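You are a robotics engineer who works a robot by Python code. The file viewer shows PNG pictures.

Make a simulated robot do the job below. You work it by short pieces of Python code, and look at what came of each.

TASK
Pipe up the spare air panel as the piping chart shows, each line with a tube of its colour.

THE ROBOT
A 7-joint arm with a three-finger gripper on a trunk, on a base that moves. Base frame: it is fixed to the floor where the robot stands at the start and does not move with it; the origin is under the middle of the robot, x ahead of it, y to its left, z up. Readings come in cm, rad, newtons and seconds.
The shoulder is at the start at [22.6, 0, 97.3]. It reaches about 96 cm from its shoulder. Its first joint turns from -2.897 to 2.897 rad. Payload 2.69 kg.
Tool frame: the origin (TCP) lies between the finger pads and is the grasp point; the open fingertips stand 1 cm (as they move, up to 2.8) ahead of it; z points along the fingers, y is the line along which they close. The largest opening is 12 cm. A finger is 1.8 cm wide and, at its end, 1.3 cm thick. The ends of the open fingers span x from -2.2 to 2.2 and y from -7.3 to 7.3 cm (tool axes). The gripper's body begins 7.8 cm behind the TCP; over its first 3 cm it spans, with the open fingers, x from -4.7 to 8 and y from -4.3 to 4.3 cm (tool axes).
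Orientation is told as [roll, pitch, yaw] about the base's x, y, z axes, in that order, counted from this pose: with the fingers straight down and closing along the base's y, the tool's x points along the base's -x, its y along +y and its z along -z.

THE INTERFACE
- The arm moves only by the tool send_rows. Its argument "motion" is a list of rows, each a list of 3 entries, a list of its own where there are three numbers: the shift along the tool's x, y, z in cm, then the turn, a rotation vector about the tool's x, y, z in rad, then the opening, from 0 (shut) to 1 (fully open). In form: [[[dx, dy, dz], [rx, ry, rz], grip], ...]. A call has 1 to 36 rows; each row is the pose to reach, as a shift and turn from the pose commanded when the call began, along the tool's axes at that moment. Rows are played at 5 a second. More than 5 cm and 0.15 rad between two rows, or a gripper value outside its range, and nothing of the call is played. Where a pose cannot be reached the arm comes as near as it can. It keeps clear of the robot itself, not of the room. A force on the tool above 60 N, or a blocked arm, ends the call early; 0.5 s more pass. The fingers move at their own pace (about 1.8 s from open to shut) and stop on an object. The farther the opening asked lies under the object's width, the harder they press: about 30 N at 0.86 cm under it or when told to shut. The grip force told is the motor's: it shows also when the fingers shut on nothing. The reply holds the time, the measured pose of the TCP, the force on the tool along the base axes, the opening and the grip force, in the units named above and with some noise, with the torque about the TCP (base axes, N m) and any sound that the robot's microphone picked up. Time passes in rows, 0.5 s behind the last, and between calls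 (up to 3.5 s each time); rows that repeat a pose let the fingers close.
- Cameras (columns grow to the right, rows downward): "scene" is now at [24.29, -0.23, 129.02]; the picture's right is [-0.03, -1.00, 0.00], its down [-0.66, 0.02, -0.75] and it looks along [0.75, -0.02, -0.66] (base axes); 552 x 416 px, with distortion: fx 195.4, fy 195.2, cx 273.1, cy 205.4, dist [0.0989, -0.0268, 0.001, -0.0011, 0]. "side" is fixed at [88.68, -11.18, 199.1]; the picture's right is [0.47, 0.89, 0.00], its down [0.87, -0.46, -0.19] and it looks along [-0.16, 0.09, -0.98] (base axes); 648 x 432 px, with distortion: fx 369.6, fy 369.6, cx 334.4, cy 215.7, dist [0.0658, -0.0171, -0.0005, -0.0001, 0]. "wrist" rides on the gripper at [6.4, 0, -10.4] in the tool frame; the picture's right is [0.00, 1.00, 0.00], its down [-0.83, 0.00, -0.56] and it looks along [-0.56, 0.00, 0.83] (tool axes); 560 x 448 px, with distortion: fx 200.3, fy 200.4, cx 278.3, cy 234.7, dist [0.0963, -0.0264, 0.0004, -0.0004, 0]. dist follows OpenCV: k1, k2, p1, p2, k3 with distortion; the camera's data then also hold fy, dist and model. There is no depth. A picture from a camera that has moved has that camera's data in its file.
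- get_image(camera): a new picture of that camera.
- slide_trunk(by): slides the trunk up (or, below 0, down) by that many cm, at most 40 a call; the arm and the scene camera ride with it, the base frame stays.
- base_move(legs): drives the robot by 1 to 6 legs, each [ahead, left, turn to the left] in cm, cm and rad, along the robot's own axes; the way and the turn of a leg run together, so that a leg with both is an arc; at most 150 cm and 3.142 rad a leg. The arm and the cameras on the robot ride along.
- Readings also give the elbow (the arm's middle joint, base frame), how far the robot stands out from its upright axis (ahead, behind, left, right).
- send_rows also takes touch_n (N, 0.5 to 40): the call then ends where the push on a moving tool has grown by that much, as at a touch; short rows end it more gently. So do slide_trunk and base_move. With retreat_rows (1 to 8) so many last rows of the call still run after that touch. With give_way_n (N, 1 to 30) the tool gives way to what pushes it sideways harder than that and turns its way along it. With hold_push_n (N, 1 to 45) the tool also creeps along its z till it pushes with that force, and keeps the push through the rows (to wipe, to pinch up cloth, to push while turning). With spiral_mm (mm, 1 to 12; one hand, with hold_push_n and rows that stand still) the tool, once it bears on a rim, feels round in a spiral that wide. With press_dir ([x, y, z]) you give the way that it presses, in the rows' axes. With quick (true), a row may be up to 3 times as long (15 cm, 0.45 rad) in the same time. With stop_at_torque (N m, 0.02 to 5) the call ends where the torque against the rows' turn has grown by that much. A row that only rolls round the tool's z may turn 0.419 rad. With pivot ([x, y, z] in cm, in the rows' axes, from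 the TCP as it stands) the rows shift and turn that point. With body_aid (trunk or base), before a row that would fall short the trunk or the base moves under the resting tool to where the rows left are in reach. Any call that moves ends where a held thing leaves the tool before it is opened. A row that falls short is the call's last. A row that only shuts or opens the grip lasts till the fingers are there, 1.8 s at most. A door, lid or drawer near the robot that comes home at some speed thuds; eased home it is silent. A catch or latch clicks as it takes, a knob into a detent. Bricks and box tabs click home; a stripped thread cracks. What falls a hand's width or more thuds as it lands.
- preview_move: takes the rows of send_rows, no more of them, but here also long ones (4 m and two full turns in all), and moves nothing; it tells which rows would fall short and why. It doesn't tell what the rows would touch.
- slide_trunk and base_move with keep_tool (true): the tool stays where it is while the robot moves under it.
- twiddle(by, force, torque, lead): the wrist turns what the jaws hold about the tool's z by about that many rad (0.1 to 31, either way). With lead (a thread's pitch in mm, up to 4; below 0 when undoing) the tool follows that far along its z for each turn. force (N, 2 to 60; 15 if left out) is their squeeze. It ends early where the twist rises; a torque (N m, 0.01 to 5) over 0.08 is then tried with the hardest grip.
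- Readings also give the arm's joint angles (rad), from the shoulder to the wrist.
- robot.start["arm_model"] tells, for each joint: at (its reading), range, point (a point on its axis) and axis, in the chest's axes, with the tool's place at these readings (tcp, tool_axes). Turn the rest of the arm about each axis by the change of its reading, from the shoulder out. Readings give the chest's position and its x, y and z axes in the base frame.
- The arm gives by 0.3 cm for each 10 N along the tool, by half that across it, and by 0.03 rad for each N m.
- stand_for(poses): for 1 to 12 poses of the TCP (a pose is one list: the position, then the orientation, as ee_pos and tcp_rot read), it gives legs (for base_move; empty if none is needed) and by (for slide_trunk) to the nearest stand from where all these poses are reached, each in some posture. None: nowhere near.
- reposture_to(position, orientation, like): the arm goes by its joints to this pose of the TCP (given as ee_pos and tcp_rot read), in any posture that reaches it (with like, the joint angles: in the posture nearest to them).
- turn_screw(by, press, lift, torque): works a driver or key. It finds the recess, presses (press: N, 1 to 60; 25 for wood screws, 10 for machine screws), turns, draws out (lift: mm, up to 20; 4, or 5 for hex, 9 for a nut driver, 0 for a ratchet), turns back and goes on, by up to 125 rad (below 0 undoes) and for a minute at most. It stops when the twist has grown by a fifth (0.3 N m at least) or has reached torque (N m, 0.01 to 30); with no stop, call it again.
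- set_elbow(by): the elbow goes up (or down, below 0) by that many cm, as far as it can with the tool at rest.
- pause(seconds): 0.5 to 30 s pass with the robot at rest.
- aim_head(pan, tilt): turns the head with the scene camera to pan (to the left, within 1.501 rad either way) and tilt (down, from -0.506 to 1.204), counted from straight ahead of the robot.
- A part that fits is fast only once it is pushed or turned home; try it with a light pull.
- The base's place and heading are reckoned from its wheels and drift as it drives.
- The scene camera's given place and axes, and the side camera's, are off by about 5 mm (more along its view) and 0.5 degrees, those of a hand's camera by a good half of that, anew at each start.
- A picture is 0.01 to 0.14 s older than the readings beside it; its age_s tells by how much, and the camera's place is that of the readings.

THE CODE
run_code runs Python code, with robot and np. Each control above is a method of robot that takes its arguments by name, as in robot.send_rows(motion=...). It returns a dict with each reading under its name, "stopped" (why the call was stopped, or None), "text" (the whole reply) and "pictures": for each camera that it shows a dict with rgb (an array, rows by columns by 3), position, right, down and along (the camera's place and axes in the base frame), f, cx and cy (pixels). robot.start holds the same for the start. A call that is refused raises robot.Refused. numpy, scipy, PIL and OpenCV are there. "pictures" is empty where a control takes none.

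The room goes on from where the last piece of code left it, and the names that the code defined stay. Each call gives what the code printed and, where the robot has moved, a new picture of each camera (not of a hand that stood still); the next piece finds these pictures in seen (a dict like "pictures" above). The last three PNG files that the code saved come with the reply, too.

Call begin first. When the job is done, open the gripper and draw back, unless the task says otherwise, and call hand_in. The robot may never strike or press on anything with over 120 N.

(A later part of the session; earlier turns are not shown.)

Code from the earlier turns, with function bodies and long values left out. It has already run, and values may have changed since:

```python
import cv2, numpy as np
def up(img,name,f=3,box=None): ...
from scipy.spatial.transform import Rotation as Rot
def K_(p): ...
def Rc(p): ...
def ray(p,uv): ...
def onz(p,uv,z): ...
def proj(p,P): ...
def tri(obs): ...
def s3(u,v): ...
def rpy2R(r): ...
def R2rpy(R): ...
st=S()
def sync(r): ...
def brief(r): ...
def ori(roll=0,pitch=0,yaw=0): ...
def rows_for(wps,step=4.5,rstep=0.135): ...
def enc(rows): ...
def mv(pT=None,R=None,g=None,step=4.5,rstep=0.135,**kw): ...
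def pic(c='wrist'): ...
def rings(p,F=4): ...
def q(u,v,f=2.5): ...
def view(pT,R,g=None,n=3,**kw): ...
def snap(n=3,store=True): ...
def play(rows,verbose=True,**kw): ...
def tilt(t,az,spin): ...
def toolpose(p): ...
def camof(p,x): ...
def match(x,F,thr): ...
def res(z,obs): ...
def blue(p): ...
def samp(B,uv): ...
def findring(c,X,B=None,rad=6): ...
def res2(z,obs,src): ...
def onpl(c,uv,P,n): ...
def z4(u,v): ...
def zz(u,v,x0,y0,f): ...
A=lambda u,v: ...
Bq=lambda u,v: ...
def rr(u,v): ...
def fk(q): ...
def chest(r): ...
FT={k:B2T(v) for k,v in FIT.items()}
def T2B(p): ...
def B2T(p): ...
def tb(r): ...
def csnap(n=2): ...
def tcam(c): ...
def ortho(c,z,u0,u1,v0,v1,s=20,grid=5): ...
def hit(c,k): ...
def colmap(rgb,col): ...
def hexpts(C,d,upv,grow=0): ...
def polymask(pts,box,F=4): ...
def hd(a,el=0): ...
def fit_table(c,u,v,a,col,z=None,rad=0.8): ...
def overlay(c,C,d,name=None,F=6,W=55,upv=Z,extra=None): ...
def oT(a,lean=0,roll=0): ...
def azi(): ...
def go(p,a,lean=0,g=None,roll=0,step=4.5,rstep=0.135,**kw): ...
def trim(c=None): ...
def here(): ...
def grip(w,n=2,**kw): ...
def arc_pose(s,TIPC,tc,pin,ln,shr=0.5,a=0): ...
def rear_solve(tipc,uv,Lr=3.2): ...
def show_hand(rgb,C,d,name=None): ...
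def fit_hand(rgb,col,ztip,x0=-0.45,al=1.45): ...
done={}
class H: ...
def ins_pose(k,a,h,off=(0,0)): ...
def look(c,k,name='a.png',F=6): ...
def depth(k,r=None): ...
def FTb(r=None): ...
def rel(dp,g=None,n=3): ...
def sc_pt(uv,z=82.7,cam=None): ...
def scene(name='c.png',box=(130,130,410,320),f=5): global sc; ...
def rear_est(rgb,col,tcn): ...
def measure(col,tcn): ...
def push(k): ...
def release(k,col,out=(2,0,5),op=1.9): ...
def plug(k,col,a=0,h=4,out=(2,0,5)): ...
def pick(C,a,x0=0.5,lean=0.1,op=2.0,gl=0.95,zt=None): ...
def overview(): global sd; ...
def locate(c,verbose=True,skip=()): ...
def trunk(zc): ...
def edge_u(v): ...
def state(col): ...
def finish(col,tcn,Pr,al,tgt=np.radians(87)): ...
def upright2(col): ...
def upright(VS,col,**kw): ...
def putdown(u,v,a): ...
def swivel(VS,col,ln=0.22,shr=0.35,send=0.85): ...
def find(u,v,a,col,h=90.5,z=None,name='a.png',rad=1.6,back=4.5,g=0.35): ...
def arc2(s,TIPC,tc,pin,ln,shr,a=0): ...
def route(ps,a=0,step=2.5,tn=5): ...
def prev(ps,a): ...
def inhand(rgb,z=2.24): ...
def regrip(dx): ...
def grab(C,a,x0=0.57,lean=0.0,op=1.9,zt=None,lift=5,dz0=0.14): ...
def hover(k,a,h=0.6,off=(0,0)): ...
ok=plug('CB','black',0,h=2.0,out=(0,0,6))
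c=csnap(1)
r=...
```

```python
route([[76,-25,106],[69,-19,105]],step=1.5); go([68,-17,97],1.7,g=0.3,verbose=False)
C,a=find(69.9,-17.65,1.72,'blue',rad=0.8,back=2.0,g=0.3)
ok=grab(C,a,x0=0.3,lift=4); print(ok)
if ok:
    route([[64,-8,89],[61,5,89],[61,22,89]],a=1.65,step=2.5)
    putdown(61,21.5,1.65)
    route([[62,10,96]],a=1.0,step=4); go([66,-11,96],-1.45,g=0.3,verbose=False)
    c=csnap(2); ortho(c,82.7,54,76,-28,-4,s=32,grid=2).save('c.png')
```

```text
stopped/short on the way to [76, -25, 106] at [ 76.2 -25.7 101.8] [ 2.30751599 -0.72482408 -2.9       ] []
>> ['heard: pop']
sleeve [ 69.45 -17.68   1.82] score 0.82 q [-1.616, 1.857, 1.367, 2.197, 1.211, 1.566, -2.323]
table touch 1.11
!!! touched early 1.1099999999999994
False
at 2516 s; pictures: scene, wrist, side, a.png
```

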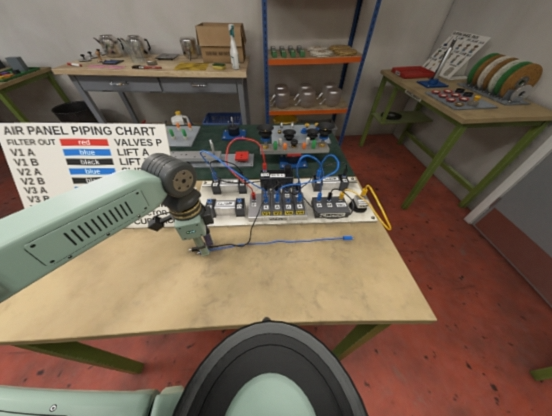

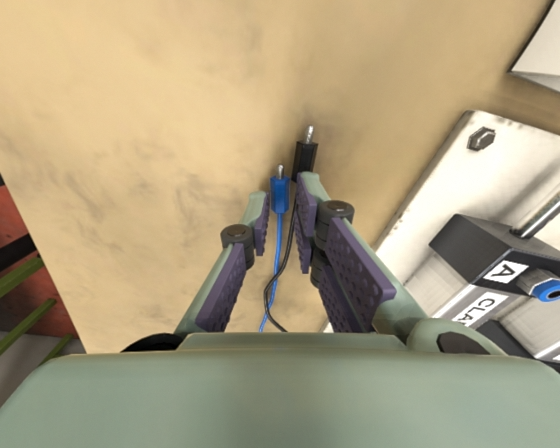

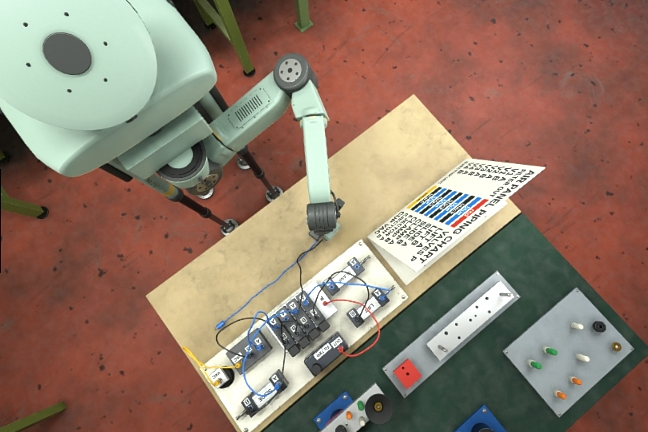

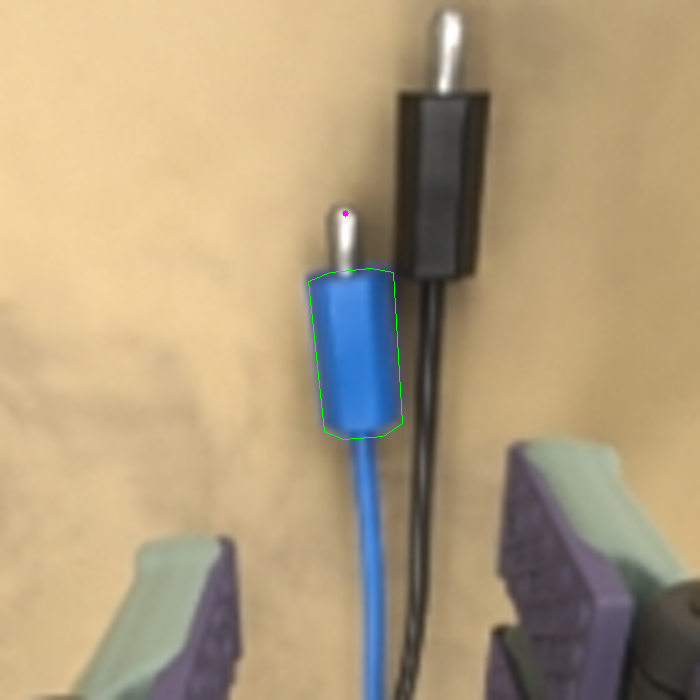

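```python
done.pop('CB',None)
r=mv(here()+[0,0,5],step=0.8,touch_n=3)
if not r['stopped']:
    r=go([67,-19,97],1.75,g=0.5,step=1.5,touch_n=3)
c=csnap(2); ortho(c,82.7,60,80,-32,-8,s=36,grid=2).save('b.png'); overview()
```

```text
t 2518.6 pos [ 69.5  -18.11  91.  ] rpy [ 0.00e+00 -1.00e-03 -1.32e+00] F [-0.6 -0.2 -0.6] op 1.83 gf 0.1 elb [ 37.  -2. 114.] 
t 2521.7 pos [ 66.88 -19.2   96.93] rpy [ 3.000e-03  1.000e-03 -1.388e+00] F [-0.4 -0.3  1.1] op 6.04 gf 0.0 elb [ 35.  -3. 116.]
at 2523 s; pictures: scene, wrist, side, b.png, a.png, c.png
```

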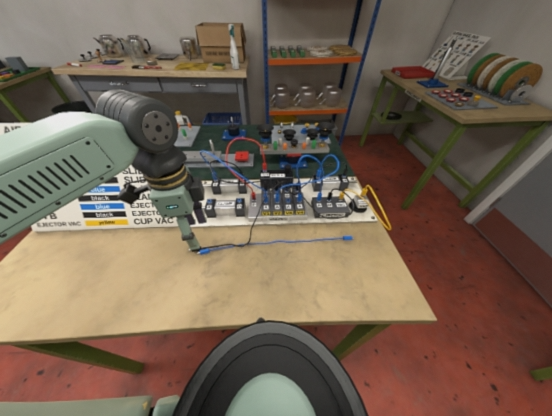

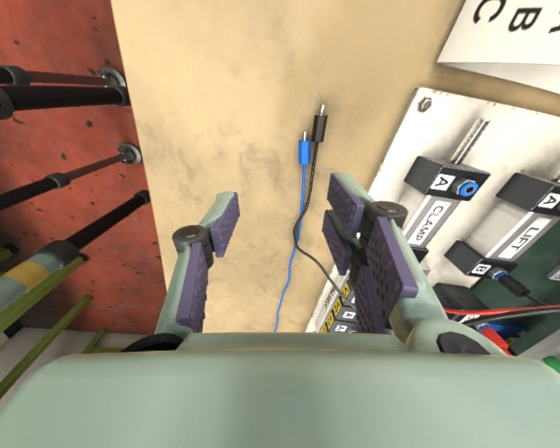

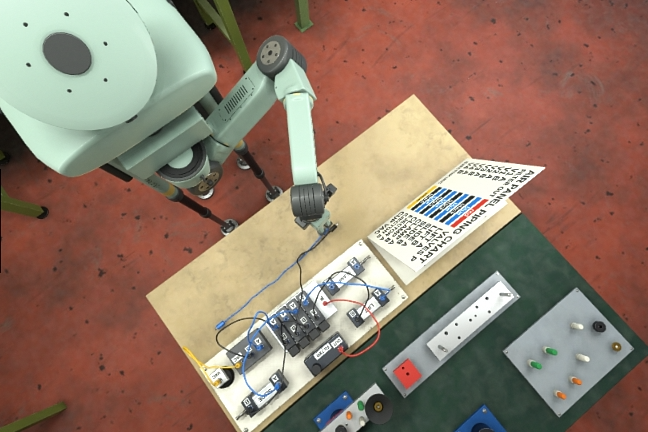

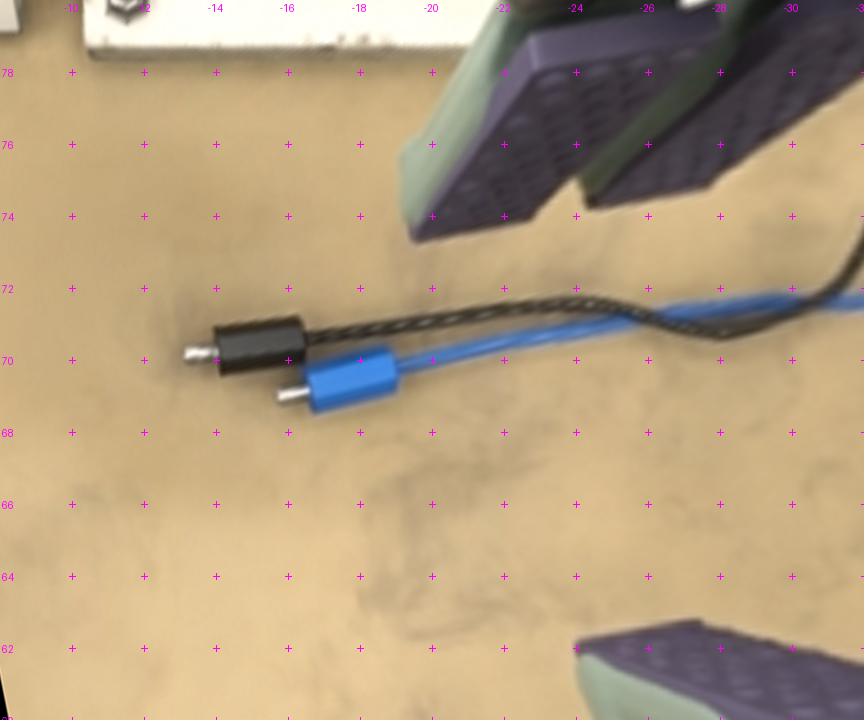

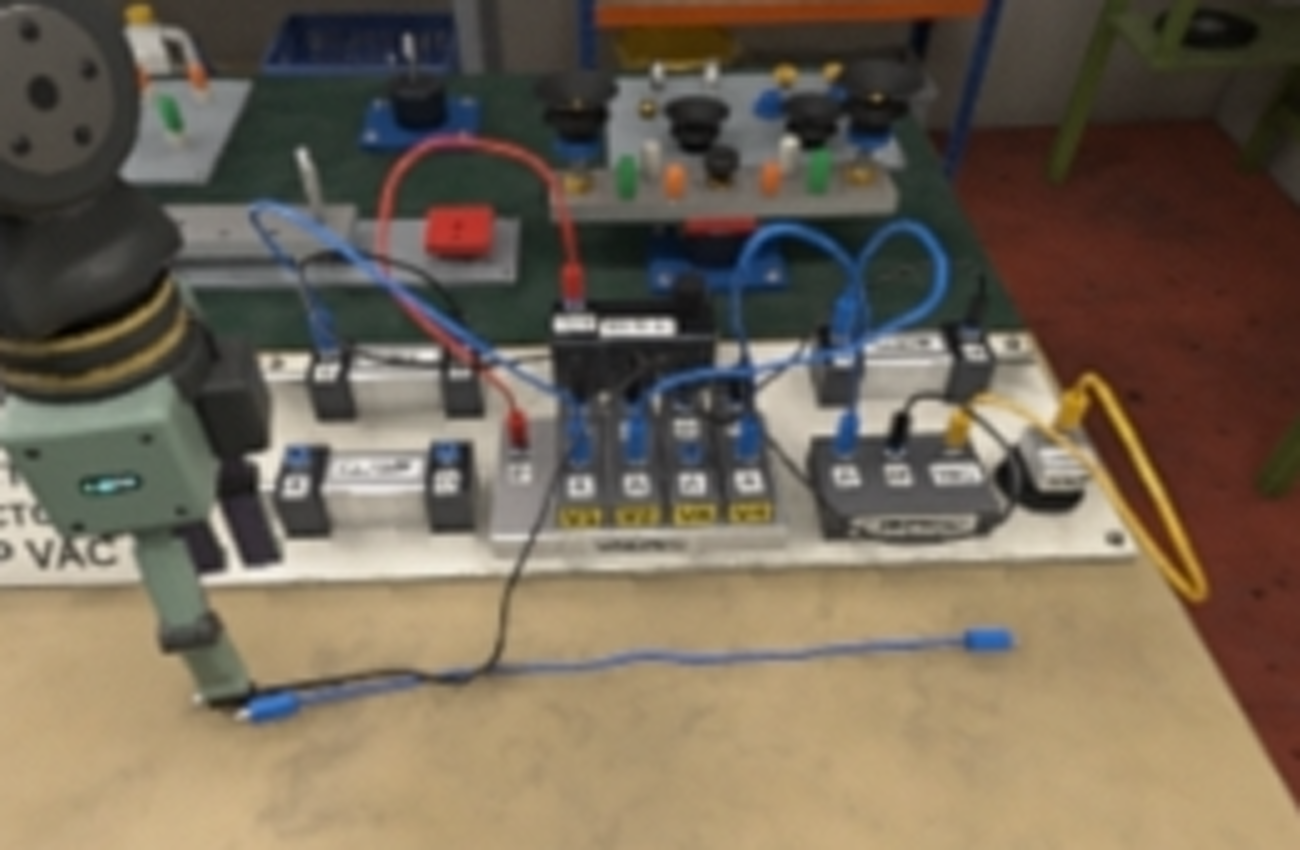

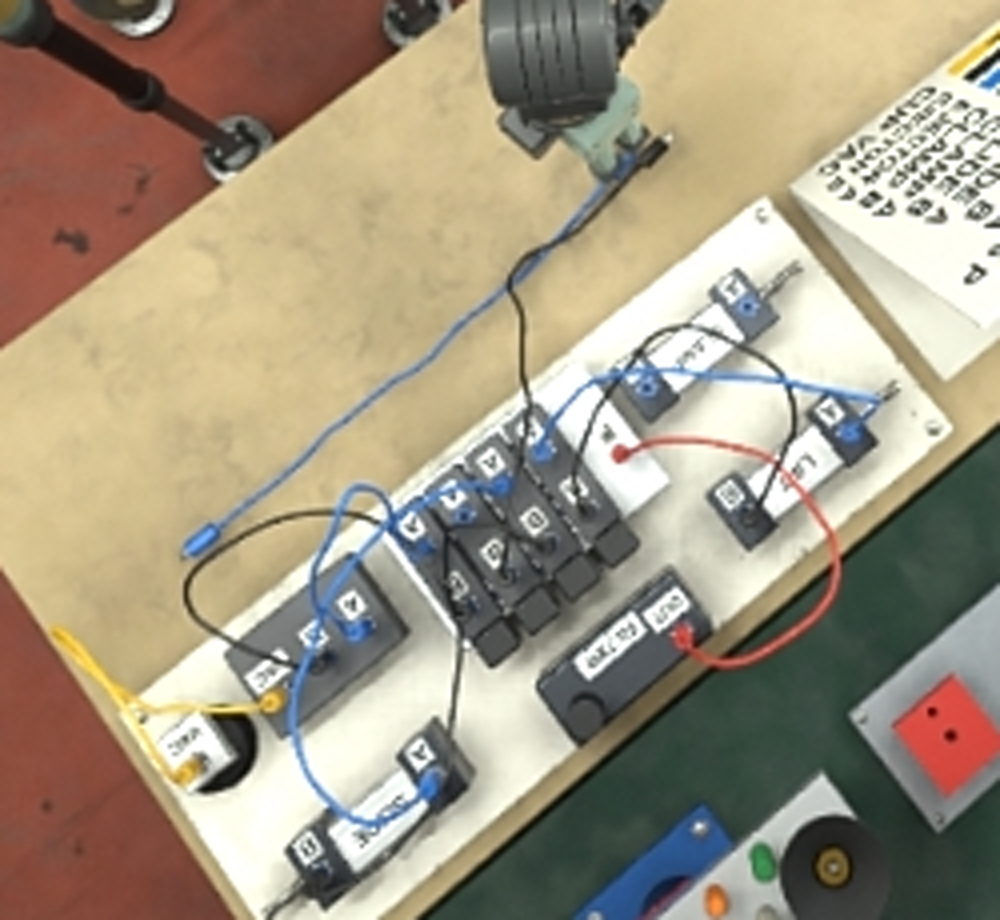

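```python
_send=robot.send_rows
def play(rows,verbose=True,**kw):
    r=None
    while rows:
        n=min(36,len(rows))
        tot=0;RR=st.R
        for i in range(n):
            tot+=np.linalg.norm(Rot.from_matrix(RR.T@rows[i][1]).as_rotvec());RR=rows[i][1]
            if tot>2.8: n=i;break
        ch,rows=rows[:n],rows[n:]
        r=robot.send_rows(motion=enc(ch),**kw); st.r=r; st.g=ch[-1][2]
        err=np.linalg.norm(np.array(r['ee_pos'])-ch[-1][0]); rerr=Rot.from_matrix(rpy2R(r['tcp_rot']).T@ch[-1][1]).magnitude()
        st.ok=True
        extra=[l for l in r['text'].split('\n') if l.startswith('heard') or 'out of reach' in l]
        if extra: print('>>',extra)
        if r['stopped'] or err>1.0 or rerr>0.06 or kw.get('hold_push_n') or kw.get('give_way_n'):
            sync(r); st.ok=False
            if not kw: print('!! stop/short',r['stopped'],round(err,2),round(rerr,3))
            break
        st.p,st.R=ch[-1][0].copy(),ch[-1][1].copy()
    if verbose: tb(r)
    return r
class Halt(Exception): pass
def route(ps,a=0,step=2.5,tn=5):
    for p in ps:
        r=go(p,a,step=step,touch_n=tn,verbose=False)
        if r['stopped'] or not st.ok: raise Halt(f"stopped/short on the way to {p} at {np.round(here(),1)} F {np.round(FTb(),1)}")
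    return True
C,a=find(70.4,-15.2,1.68,'black',rad=0.8,back=2.5,g=0.3)
ok=grab(C,a,x0=-0.6,op=1.85,lift=2); print(ok)
if ok:
    go([73.5,-13.5,87],1.55,step=1,verbose=False)
    r=mv(here()+[0,0,-2.4],step=0.2,touch_n=2.5,verbose=False); grip(2.0,3,verbose=False); mv(here()+[0,0,4],step=1.0,verbose=False)
    C,a=find(73.5,-14.1,1.55,'black',rad=0.8,back=2.5,g=0.3)
```

```text
sleeve [ 70.29 -15.23   1.67] score 0.83 q [-1.63, 1.855, 1.382, 2.157, 1.229, 1.569, -2.232]
table touch 0.35
!!! touched early 0.3500000000000085
False
at 2531 s; pictures: scene, wrist, side, a.png
```

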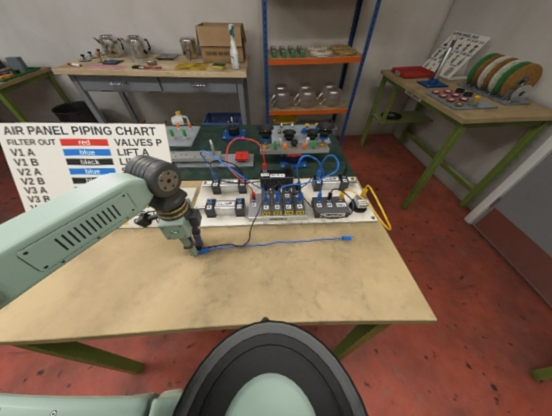

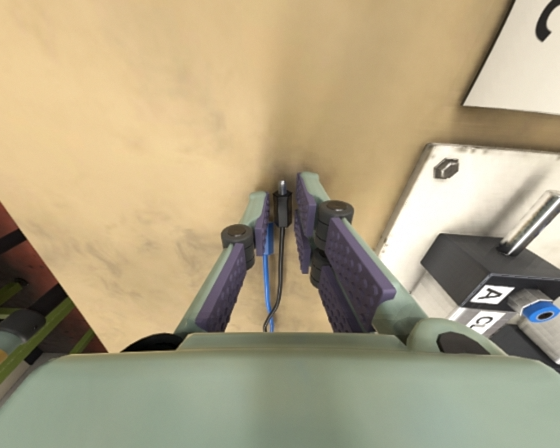

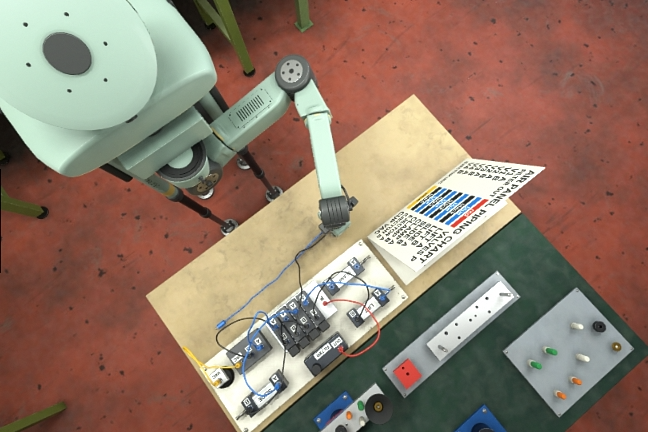

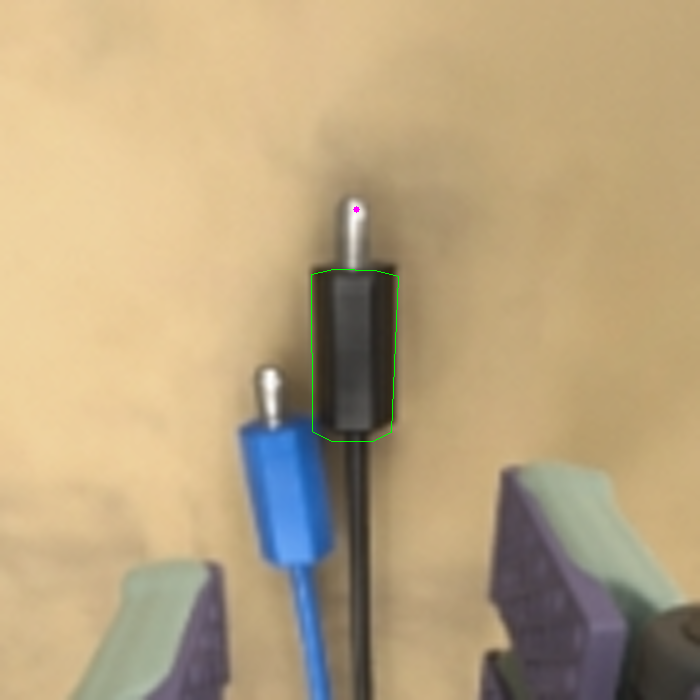

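```python
mv(here()+[0,0,0.3],verbose=False); mv(here()+0.3*hd(a),verbose=False)
r=mv(here()+[0,0,-0.9],step=0.12,touch_n=2.5,verbose=False); print(here())
mv(here()+[0,0,0.06],verbose=False); grip(0.0,4); mv(here()+[0,0,1.5],step=0.7,verbose=False)
up(pic()['rgb'],'b.png',4,(220,140,345,270))
if st.r['opening']>1.1:
    go([73.5,-13.3,86.5],1.55,step=1,verbose=False)
    r=mv(here()+[0,0,-2.0],step=0.2,touch_n=2.5,verbose=False); grip(2.0,3,verbose=False); mv(here()+[0,0,4],step=1.0,verbose=False)
    C,a=find(73.5,-14.2,1.55,'black',rad=0.8,back=2.5,g=0.3)
```

```text
[ 70.31814584 -14.53813378  84.79      ]
t 2535.7 pos [ 70.33 -14.54  84.78] rpy [ 1.000e-03 -4.000e-03 -1.481e+00] F [-0.7  0.2 -0.5] op 1.4 gf 30.1 elb [ 37.  -1. 110.] 
sleeve [ 73.49 -14.     1.53] score 0.62 q [-1.559, 1.845, 1.41, 2.054, 1.251, 1.587, -2.07]
at 2545 s; pictures: scene, wrist, side, b.png, a.png
```

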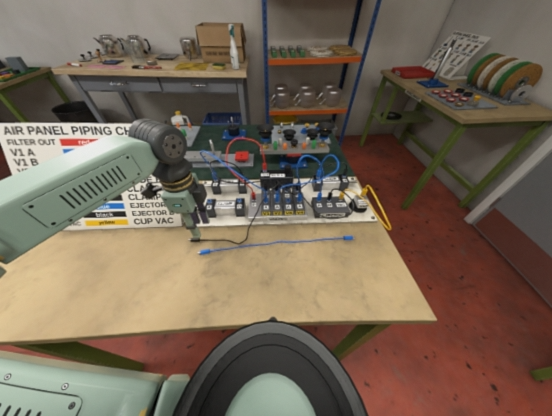

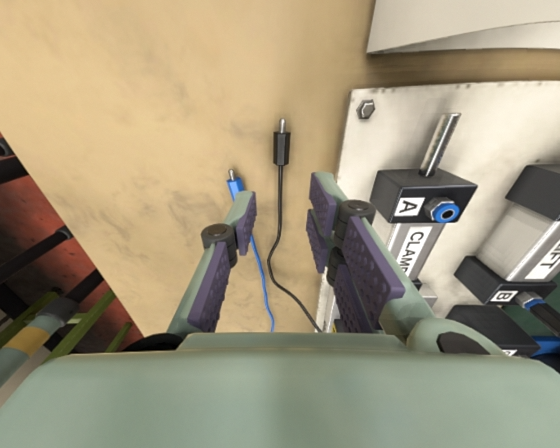

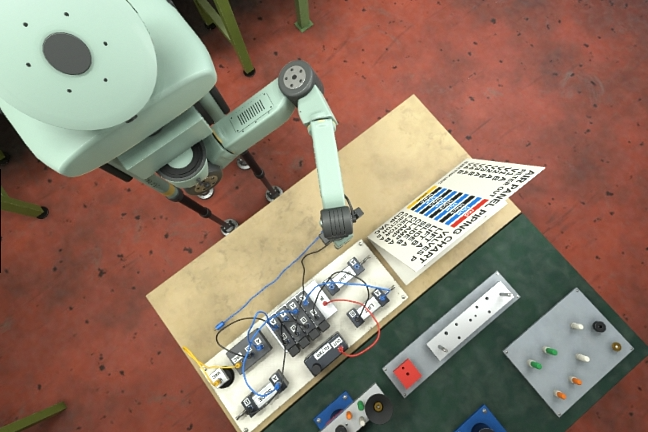

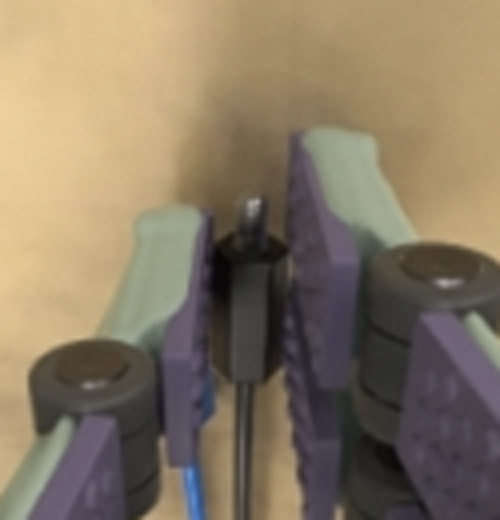

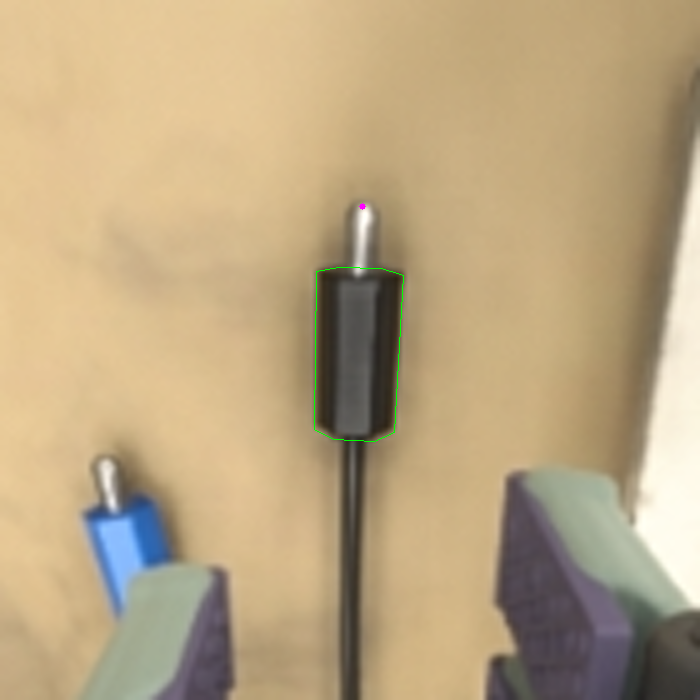

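```python
ok=grab(C,a,x0=0.6); print(ok)
if ok:
    x,y=inhand(H.ref0,H.C0[2]); H.C0[0]=0.5*(H.C0[0]+x+0.04)
    route([[70,-16,90.5]],a=1.2,step=2); route([[70,-19,90.5]],a=0.5,step=2); route([[73.5,-20.0,89.5]],a=0,step=1.5,tn=4)
    scene('c.png',(170,170,350,300),6)
    ok=upright(-20.0,'black'); print(ok)
if ok:
    route([[73,-21,91],[72,-26.5,95.5]],step=2)
    p,ln=ins_pose('CB',0,2.2); r=go(p,0,ln,step=0.8,rstep=0.08,touch_n=4); print(robot.pause(seconds=1)['mean force'])
    c=csnap(2); up(c['rgb'],'c.png',4,(160,70,400,290))
```

```text
table touch -0.07
in hand [ 0.57 -0.05  2.32] open 1.4 gf 29.8
open 1.4 by picture [  0.41 166.31]
True
floor -0.01 wall -0.1 gf 12.3 tip height 0.41  F [-9.2 -0.3  2.3] 1.4 F [-4.1  0.  -0.5] 1.23 F [-3.1  1.1 -1.6] 1.23
tip [0.34 0.01 4.06] rear [0.27 0.   0.86] al 89 g 5.0 F [-0.3 -1.2  2.4] 1.23
tip [0.45 0.   4.03] rear [0.25 0.   0.83] al 87 g 5.2 F [ 0.4 -0.6  4.1] 1.23
ztip 4.21 x 0.27 wall x 0.45 al 90.2 [2.6 5.1] open 1.23
tip [0.37 0.   4.23] al 88.4 agree True
True
t 2606.2 pos [ 84.16 -26.85  95.23] rpy [-3.000e-03 -2.300e-02  3.139e+00] F [-0.7  0.2 -0.5] op 1.23 gf 29.3 elb [ 54.  -7. 114.] 
[-0.05, 0.27, -0.19]
at 2608 s; pictures: scene, wrist, side, b.png, a.png, c.png
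```

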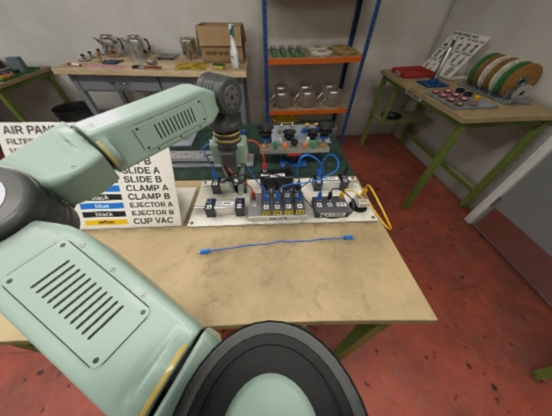

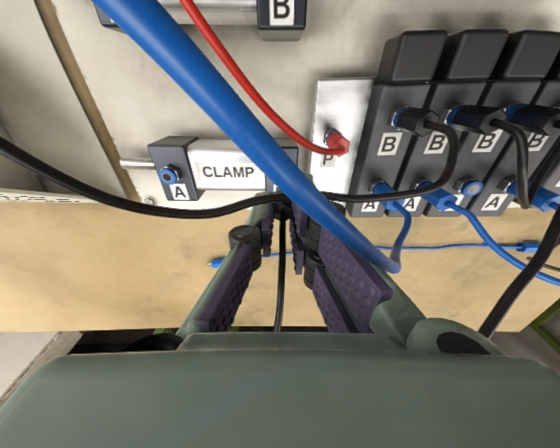

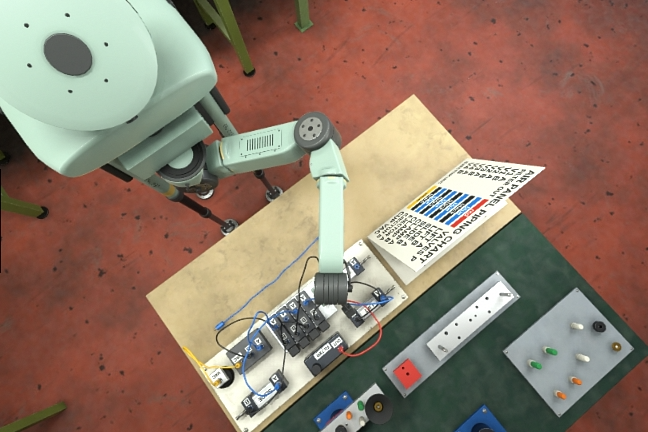

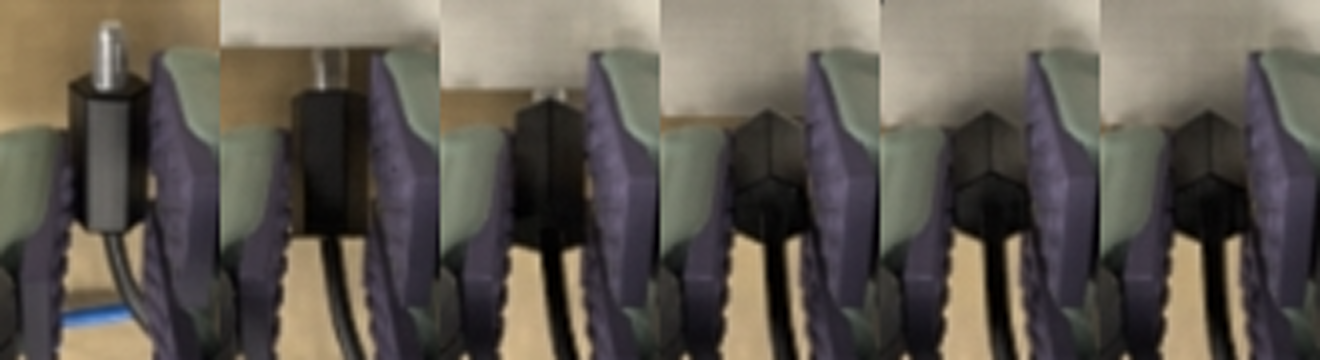

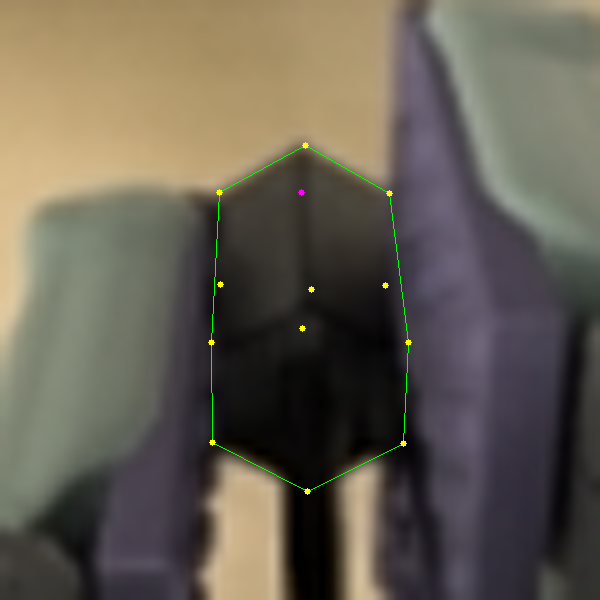

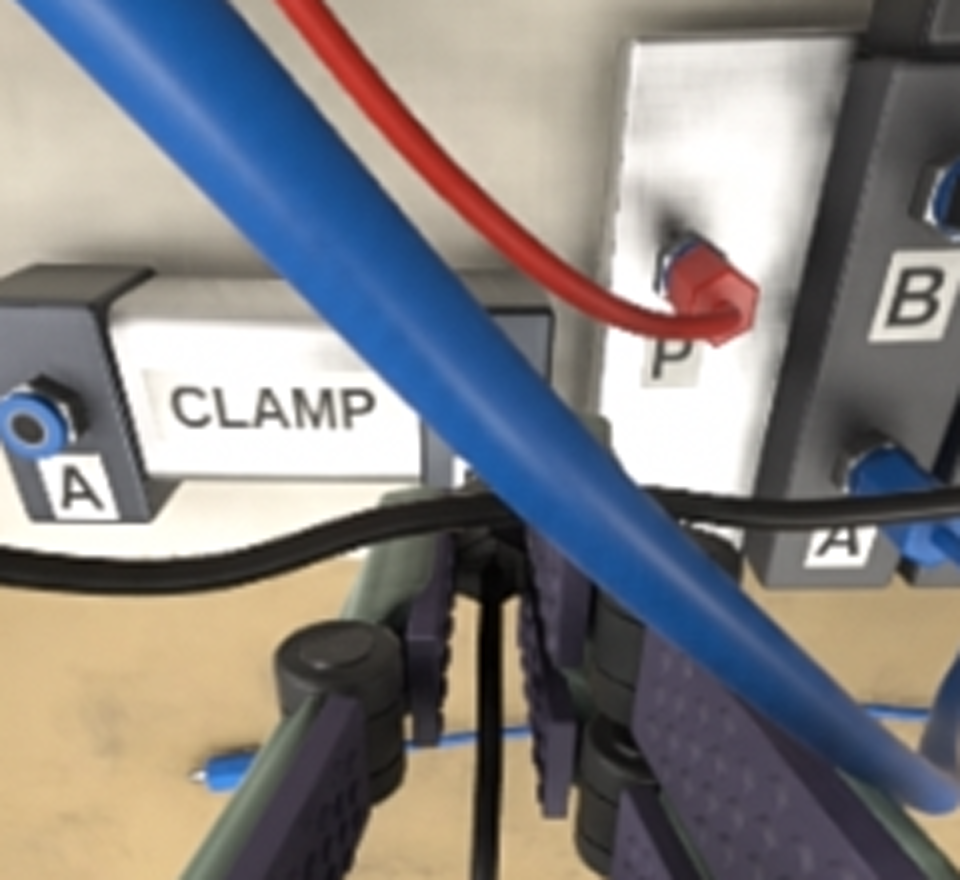

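```python
ok=plug('CB','black',0,h=2.0,out=(-0.5,0,4)); print(ok)
scene('c.png',(170,110,390,280),5)
```

```text
t 2608.8 pos [ 84.32 -26.79  94.86] rpy [ 0.    -0.025  3.136] F [ 0.4  0.6 -0.2] op 1.23 gf 29.8 elb [ 55.  -7. 114.] 
rings ['CA'] corr [-0.02 -0.02 -0.  ] res 0.0
rings ['CA'] corr [-0.01  0.08  0.02] res 0.1
tip-ring [0.01 0.03 0.62]
first touch [-0.04  0.   -0.25] [ 0.2  0.4 -0.9] True
   [2.4 0.4 0.2] [-0.04  0.   -0.25]  
   [1.1 0.4 4.7] [-0.04 -0.   -0.26]  
   [ 1.3 -0.2  5.5] [-0.08  0.05 -0.38]  
   [1.  0.6 7.7] [-0.15 -0.05 -0.38]  
   [0.  0.3 9.5] [-0.08 -0.01 -0.44]  
   [ 0.7  1.  10.6] [-0.09  0.06 -0.75]  
   [0.3 0.2 8.7] [-0.16 -0.11 -0.91] ['heard: snap'] 
   [ 0.6  2.5 11.8] [-0.1  -0.02 -1.  ]  
   [ 0.5  0.7 15.2] [-0.11 -0.03 -1.  ]  
   [ 0.4  0.8 18. ] [-0.11 -0.03 -1.01]  
pull [-0.1 -0.1 -4.6] [-0.11 -0.02 -1.  ] []
t 2633.4 pos [ 83.8  -26.73  98.11] rpy [ 0.006 -0.031 -3.135] F [-0.3  0.2  0.8] op 1.92 gf 0.1 elb [ 54.  -8. 116.] 
True
at 2633 s; pictures: scene, wrist, side, a.png, c.png
```

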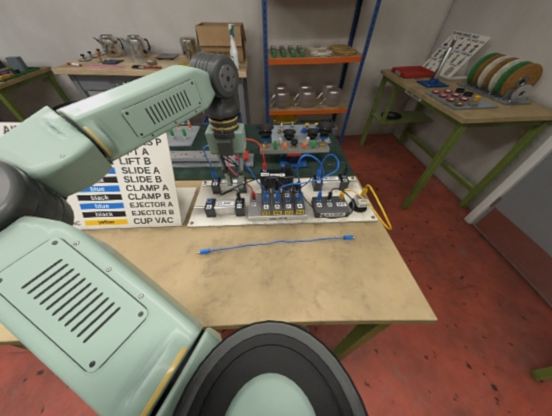

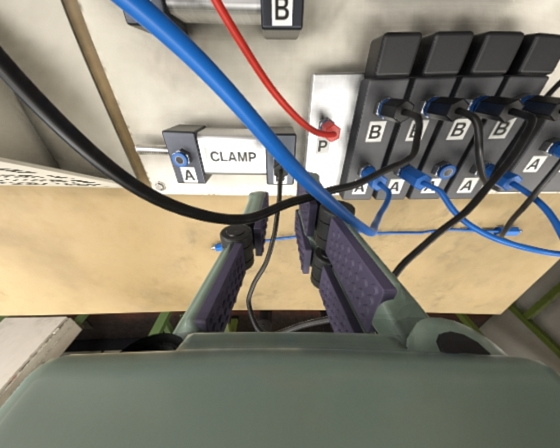

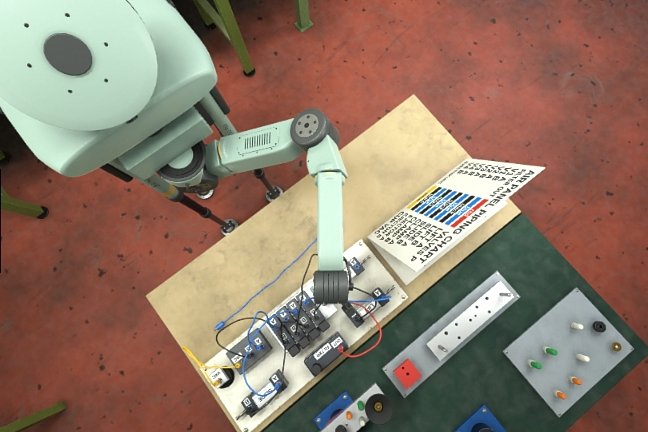

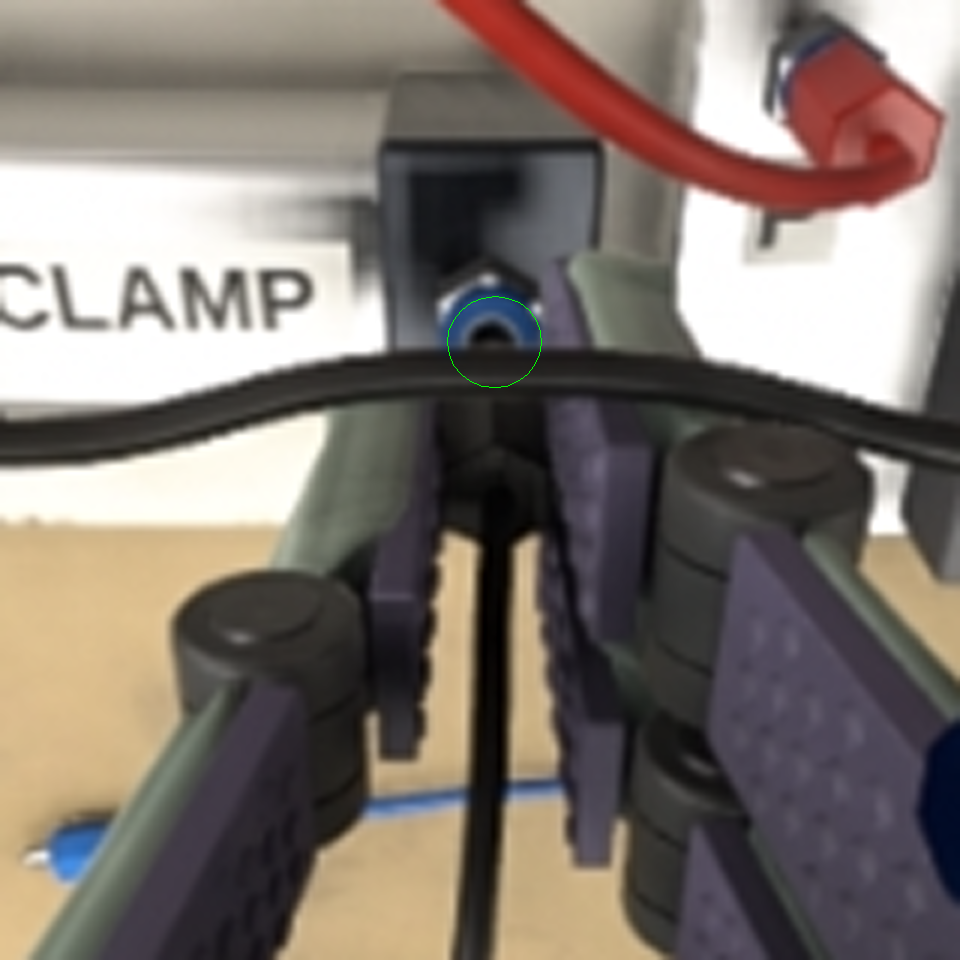

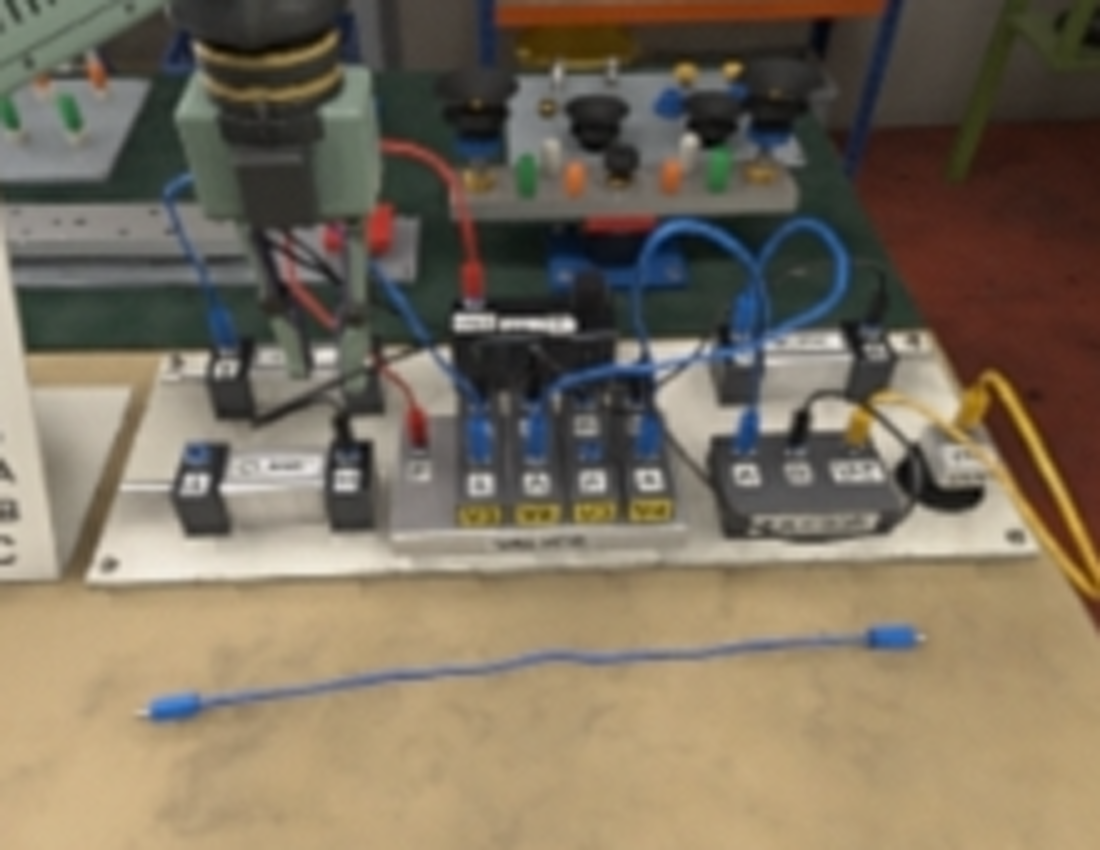

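```python
ims=[]
for p in([81,-26.7,100.3],[79.8,-26.7,102.5],[79.3,-26.7,105],[79,-26.7,108]):
    r=go(p,0,0,step=0.6,touch_n=2.5,verbose=False); F=robot.pause(seconds=0.5)['mean force']; print(p,r['stopped'],F); ims.append(pic()['rgb'][40:340,100:480])
    if r['stopped'] or np.linalg.norm(F)>1.5: break
while len(ims)<4: ims.append(0*ims[0])
up(np.vstack([np.hstack(ims[:2]),np.hstack(ims[2:4])]),'b.png',2); scene('c.png',(170,110,390,280),5)
```

```text
[81, -26.7, 100.3] None [-0.29, 0.37, -0.05]
[79.8, -26.7, 102.5] None [-0.12, -0.28, -0.08]
[79.3, -26.7, 105] None [0.01, -0.07, 0.24]
[79, -26.7, 108] None [-0.22, -0.01, -0.08]
at 2642 s; pictures: scene, wrist, side, b.png, c.png
```

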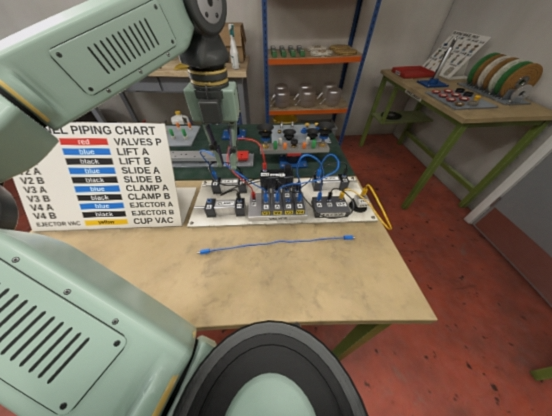

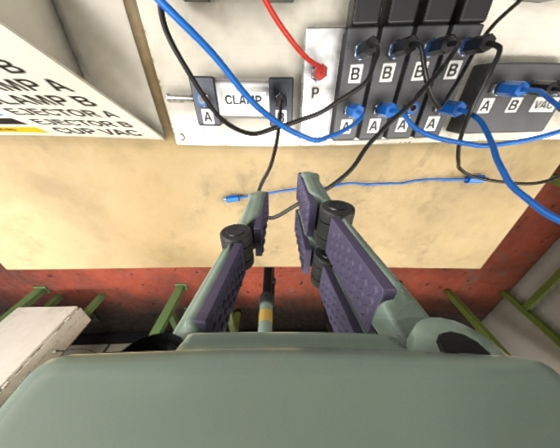

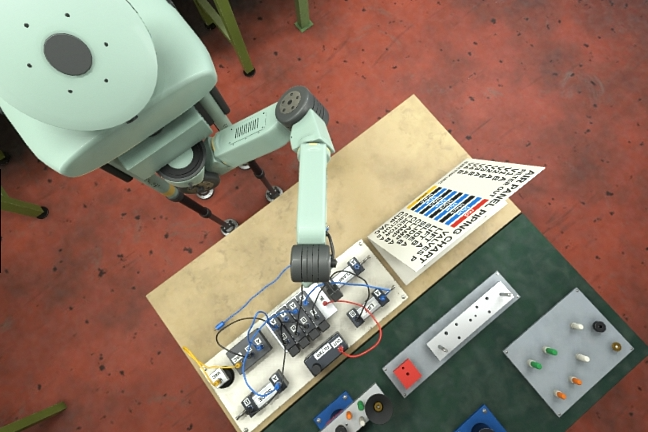

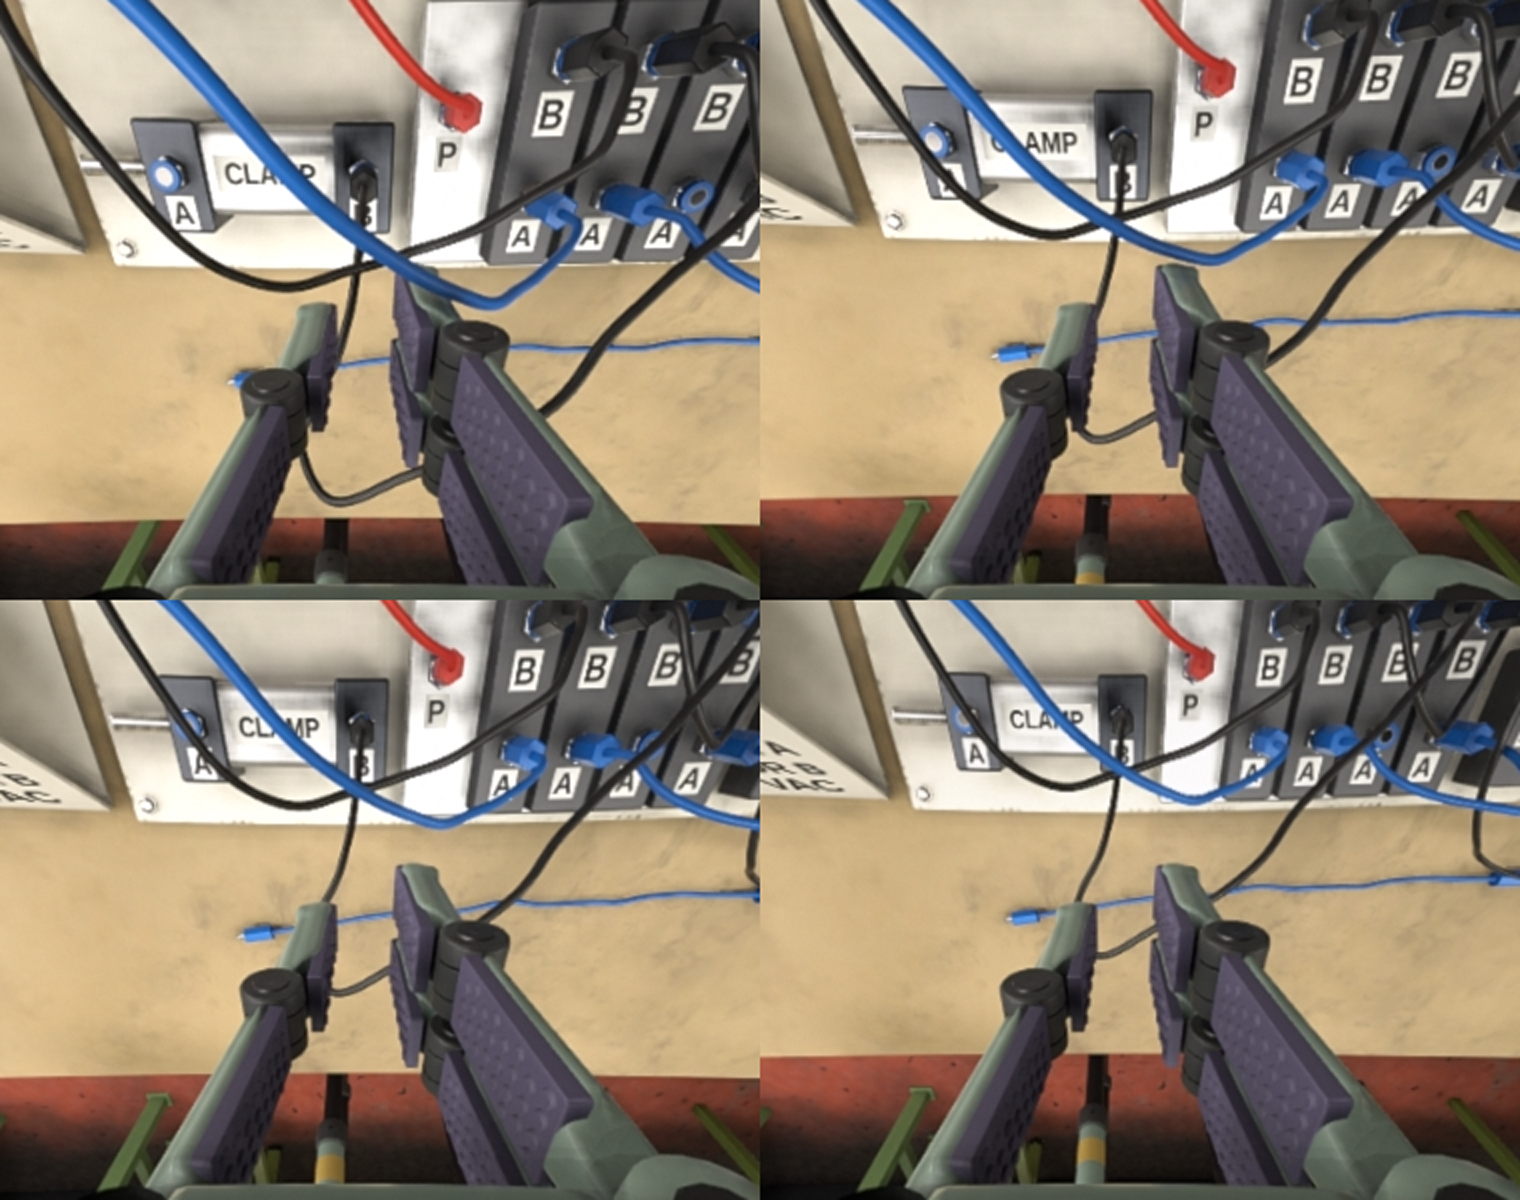

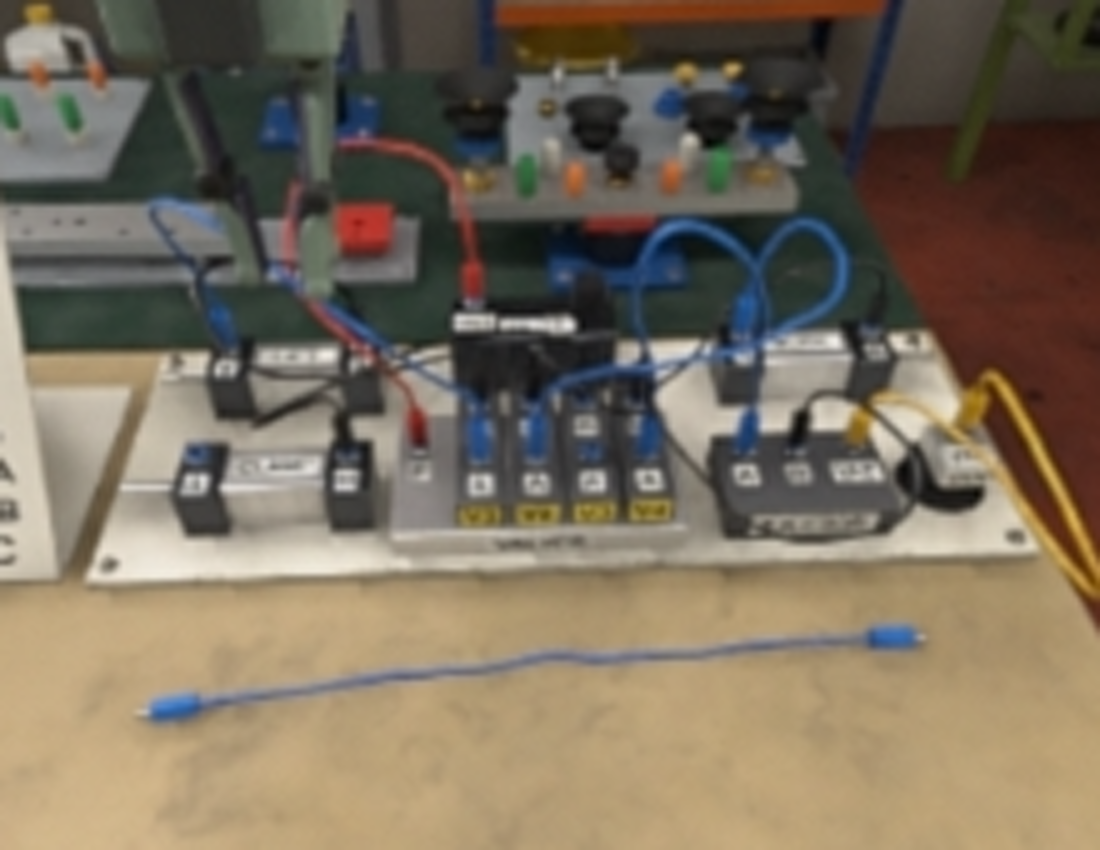

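```python
route([[70,-18,108]]); route([[66,-15,104]],a=1.0,step=3); go([66.5,-15,98],1.8,g=0.3,verbose=False)
route([[69.6,-18.8,91]],a=1.82,step=1.5,tn=4)
C,a=find(69.3,-17.8,1.82,'blue',rad=0.8,back=1.0,g=0.3)
ok=grab(C,a,x0=0.3,lift=3); print(ok)
if ok:
    route([[64,-8,88.5],[61,5,89],[61,22,89]],a=1.65,step=2.5)
    putdown(61,21.5,1.65)
    route([[62,10,96]],a=1.0,step=4); go([66,-9,96],-1.45,g=0.3,verbose=False)
    c=csnap(2); ortho(c,82.7,54,76,-28,-4,s=32,grid=2).save('c.png')
```

```text
sleeve [ 69.29 -17.9    1.72] score 0.74 q [-1.651, 1.878, 1.367, 2.21, 1.215, 1.546, -2.405]
table touch -0.08
in hand [ 0.35 -0.06  2.3 ] open 1.4 gf 29.9
open 1.4 by picture [  0.3  168.13]
True
down at [61.01 21.49 84.91]
at 2707 s; pictures: scene, wrist, side, a.png, b.png, c.png
```

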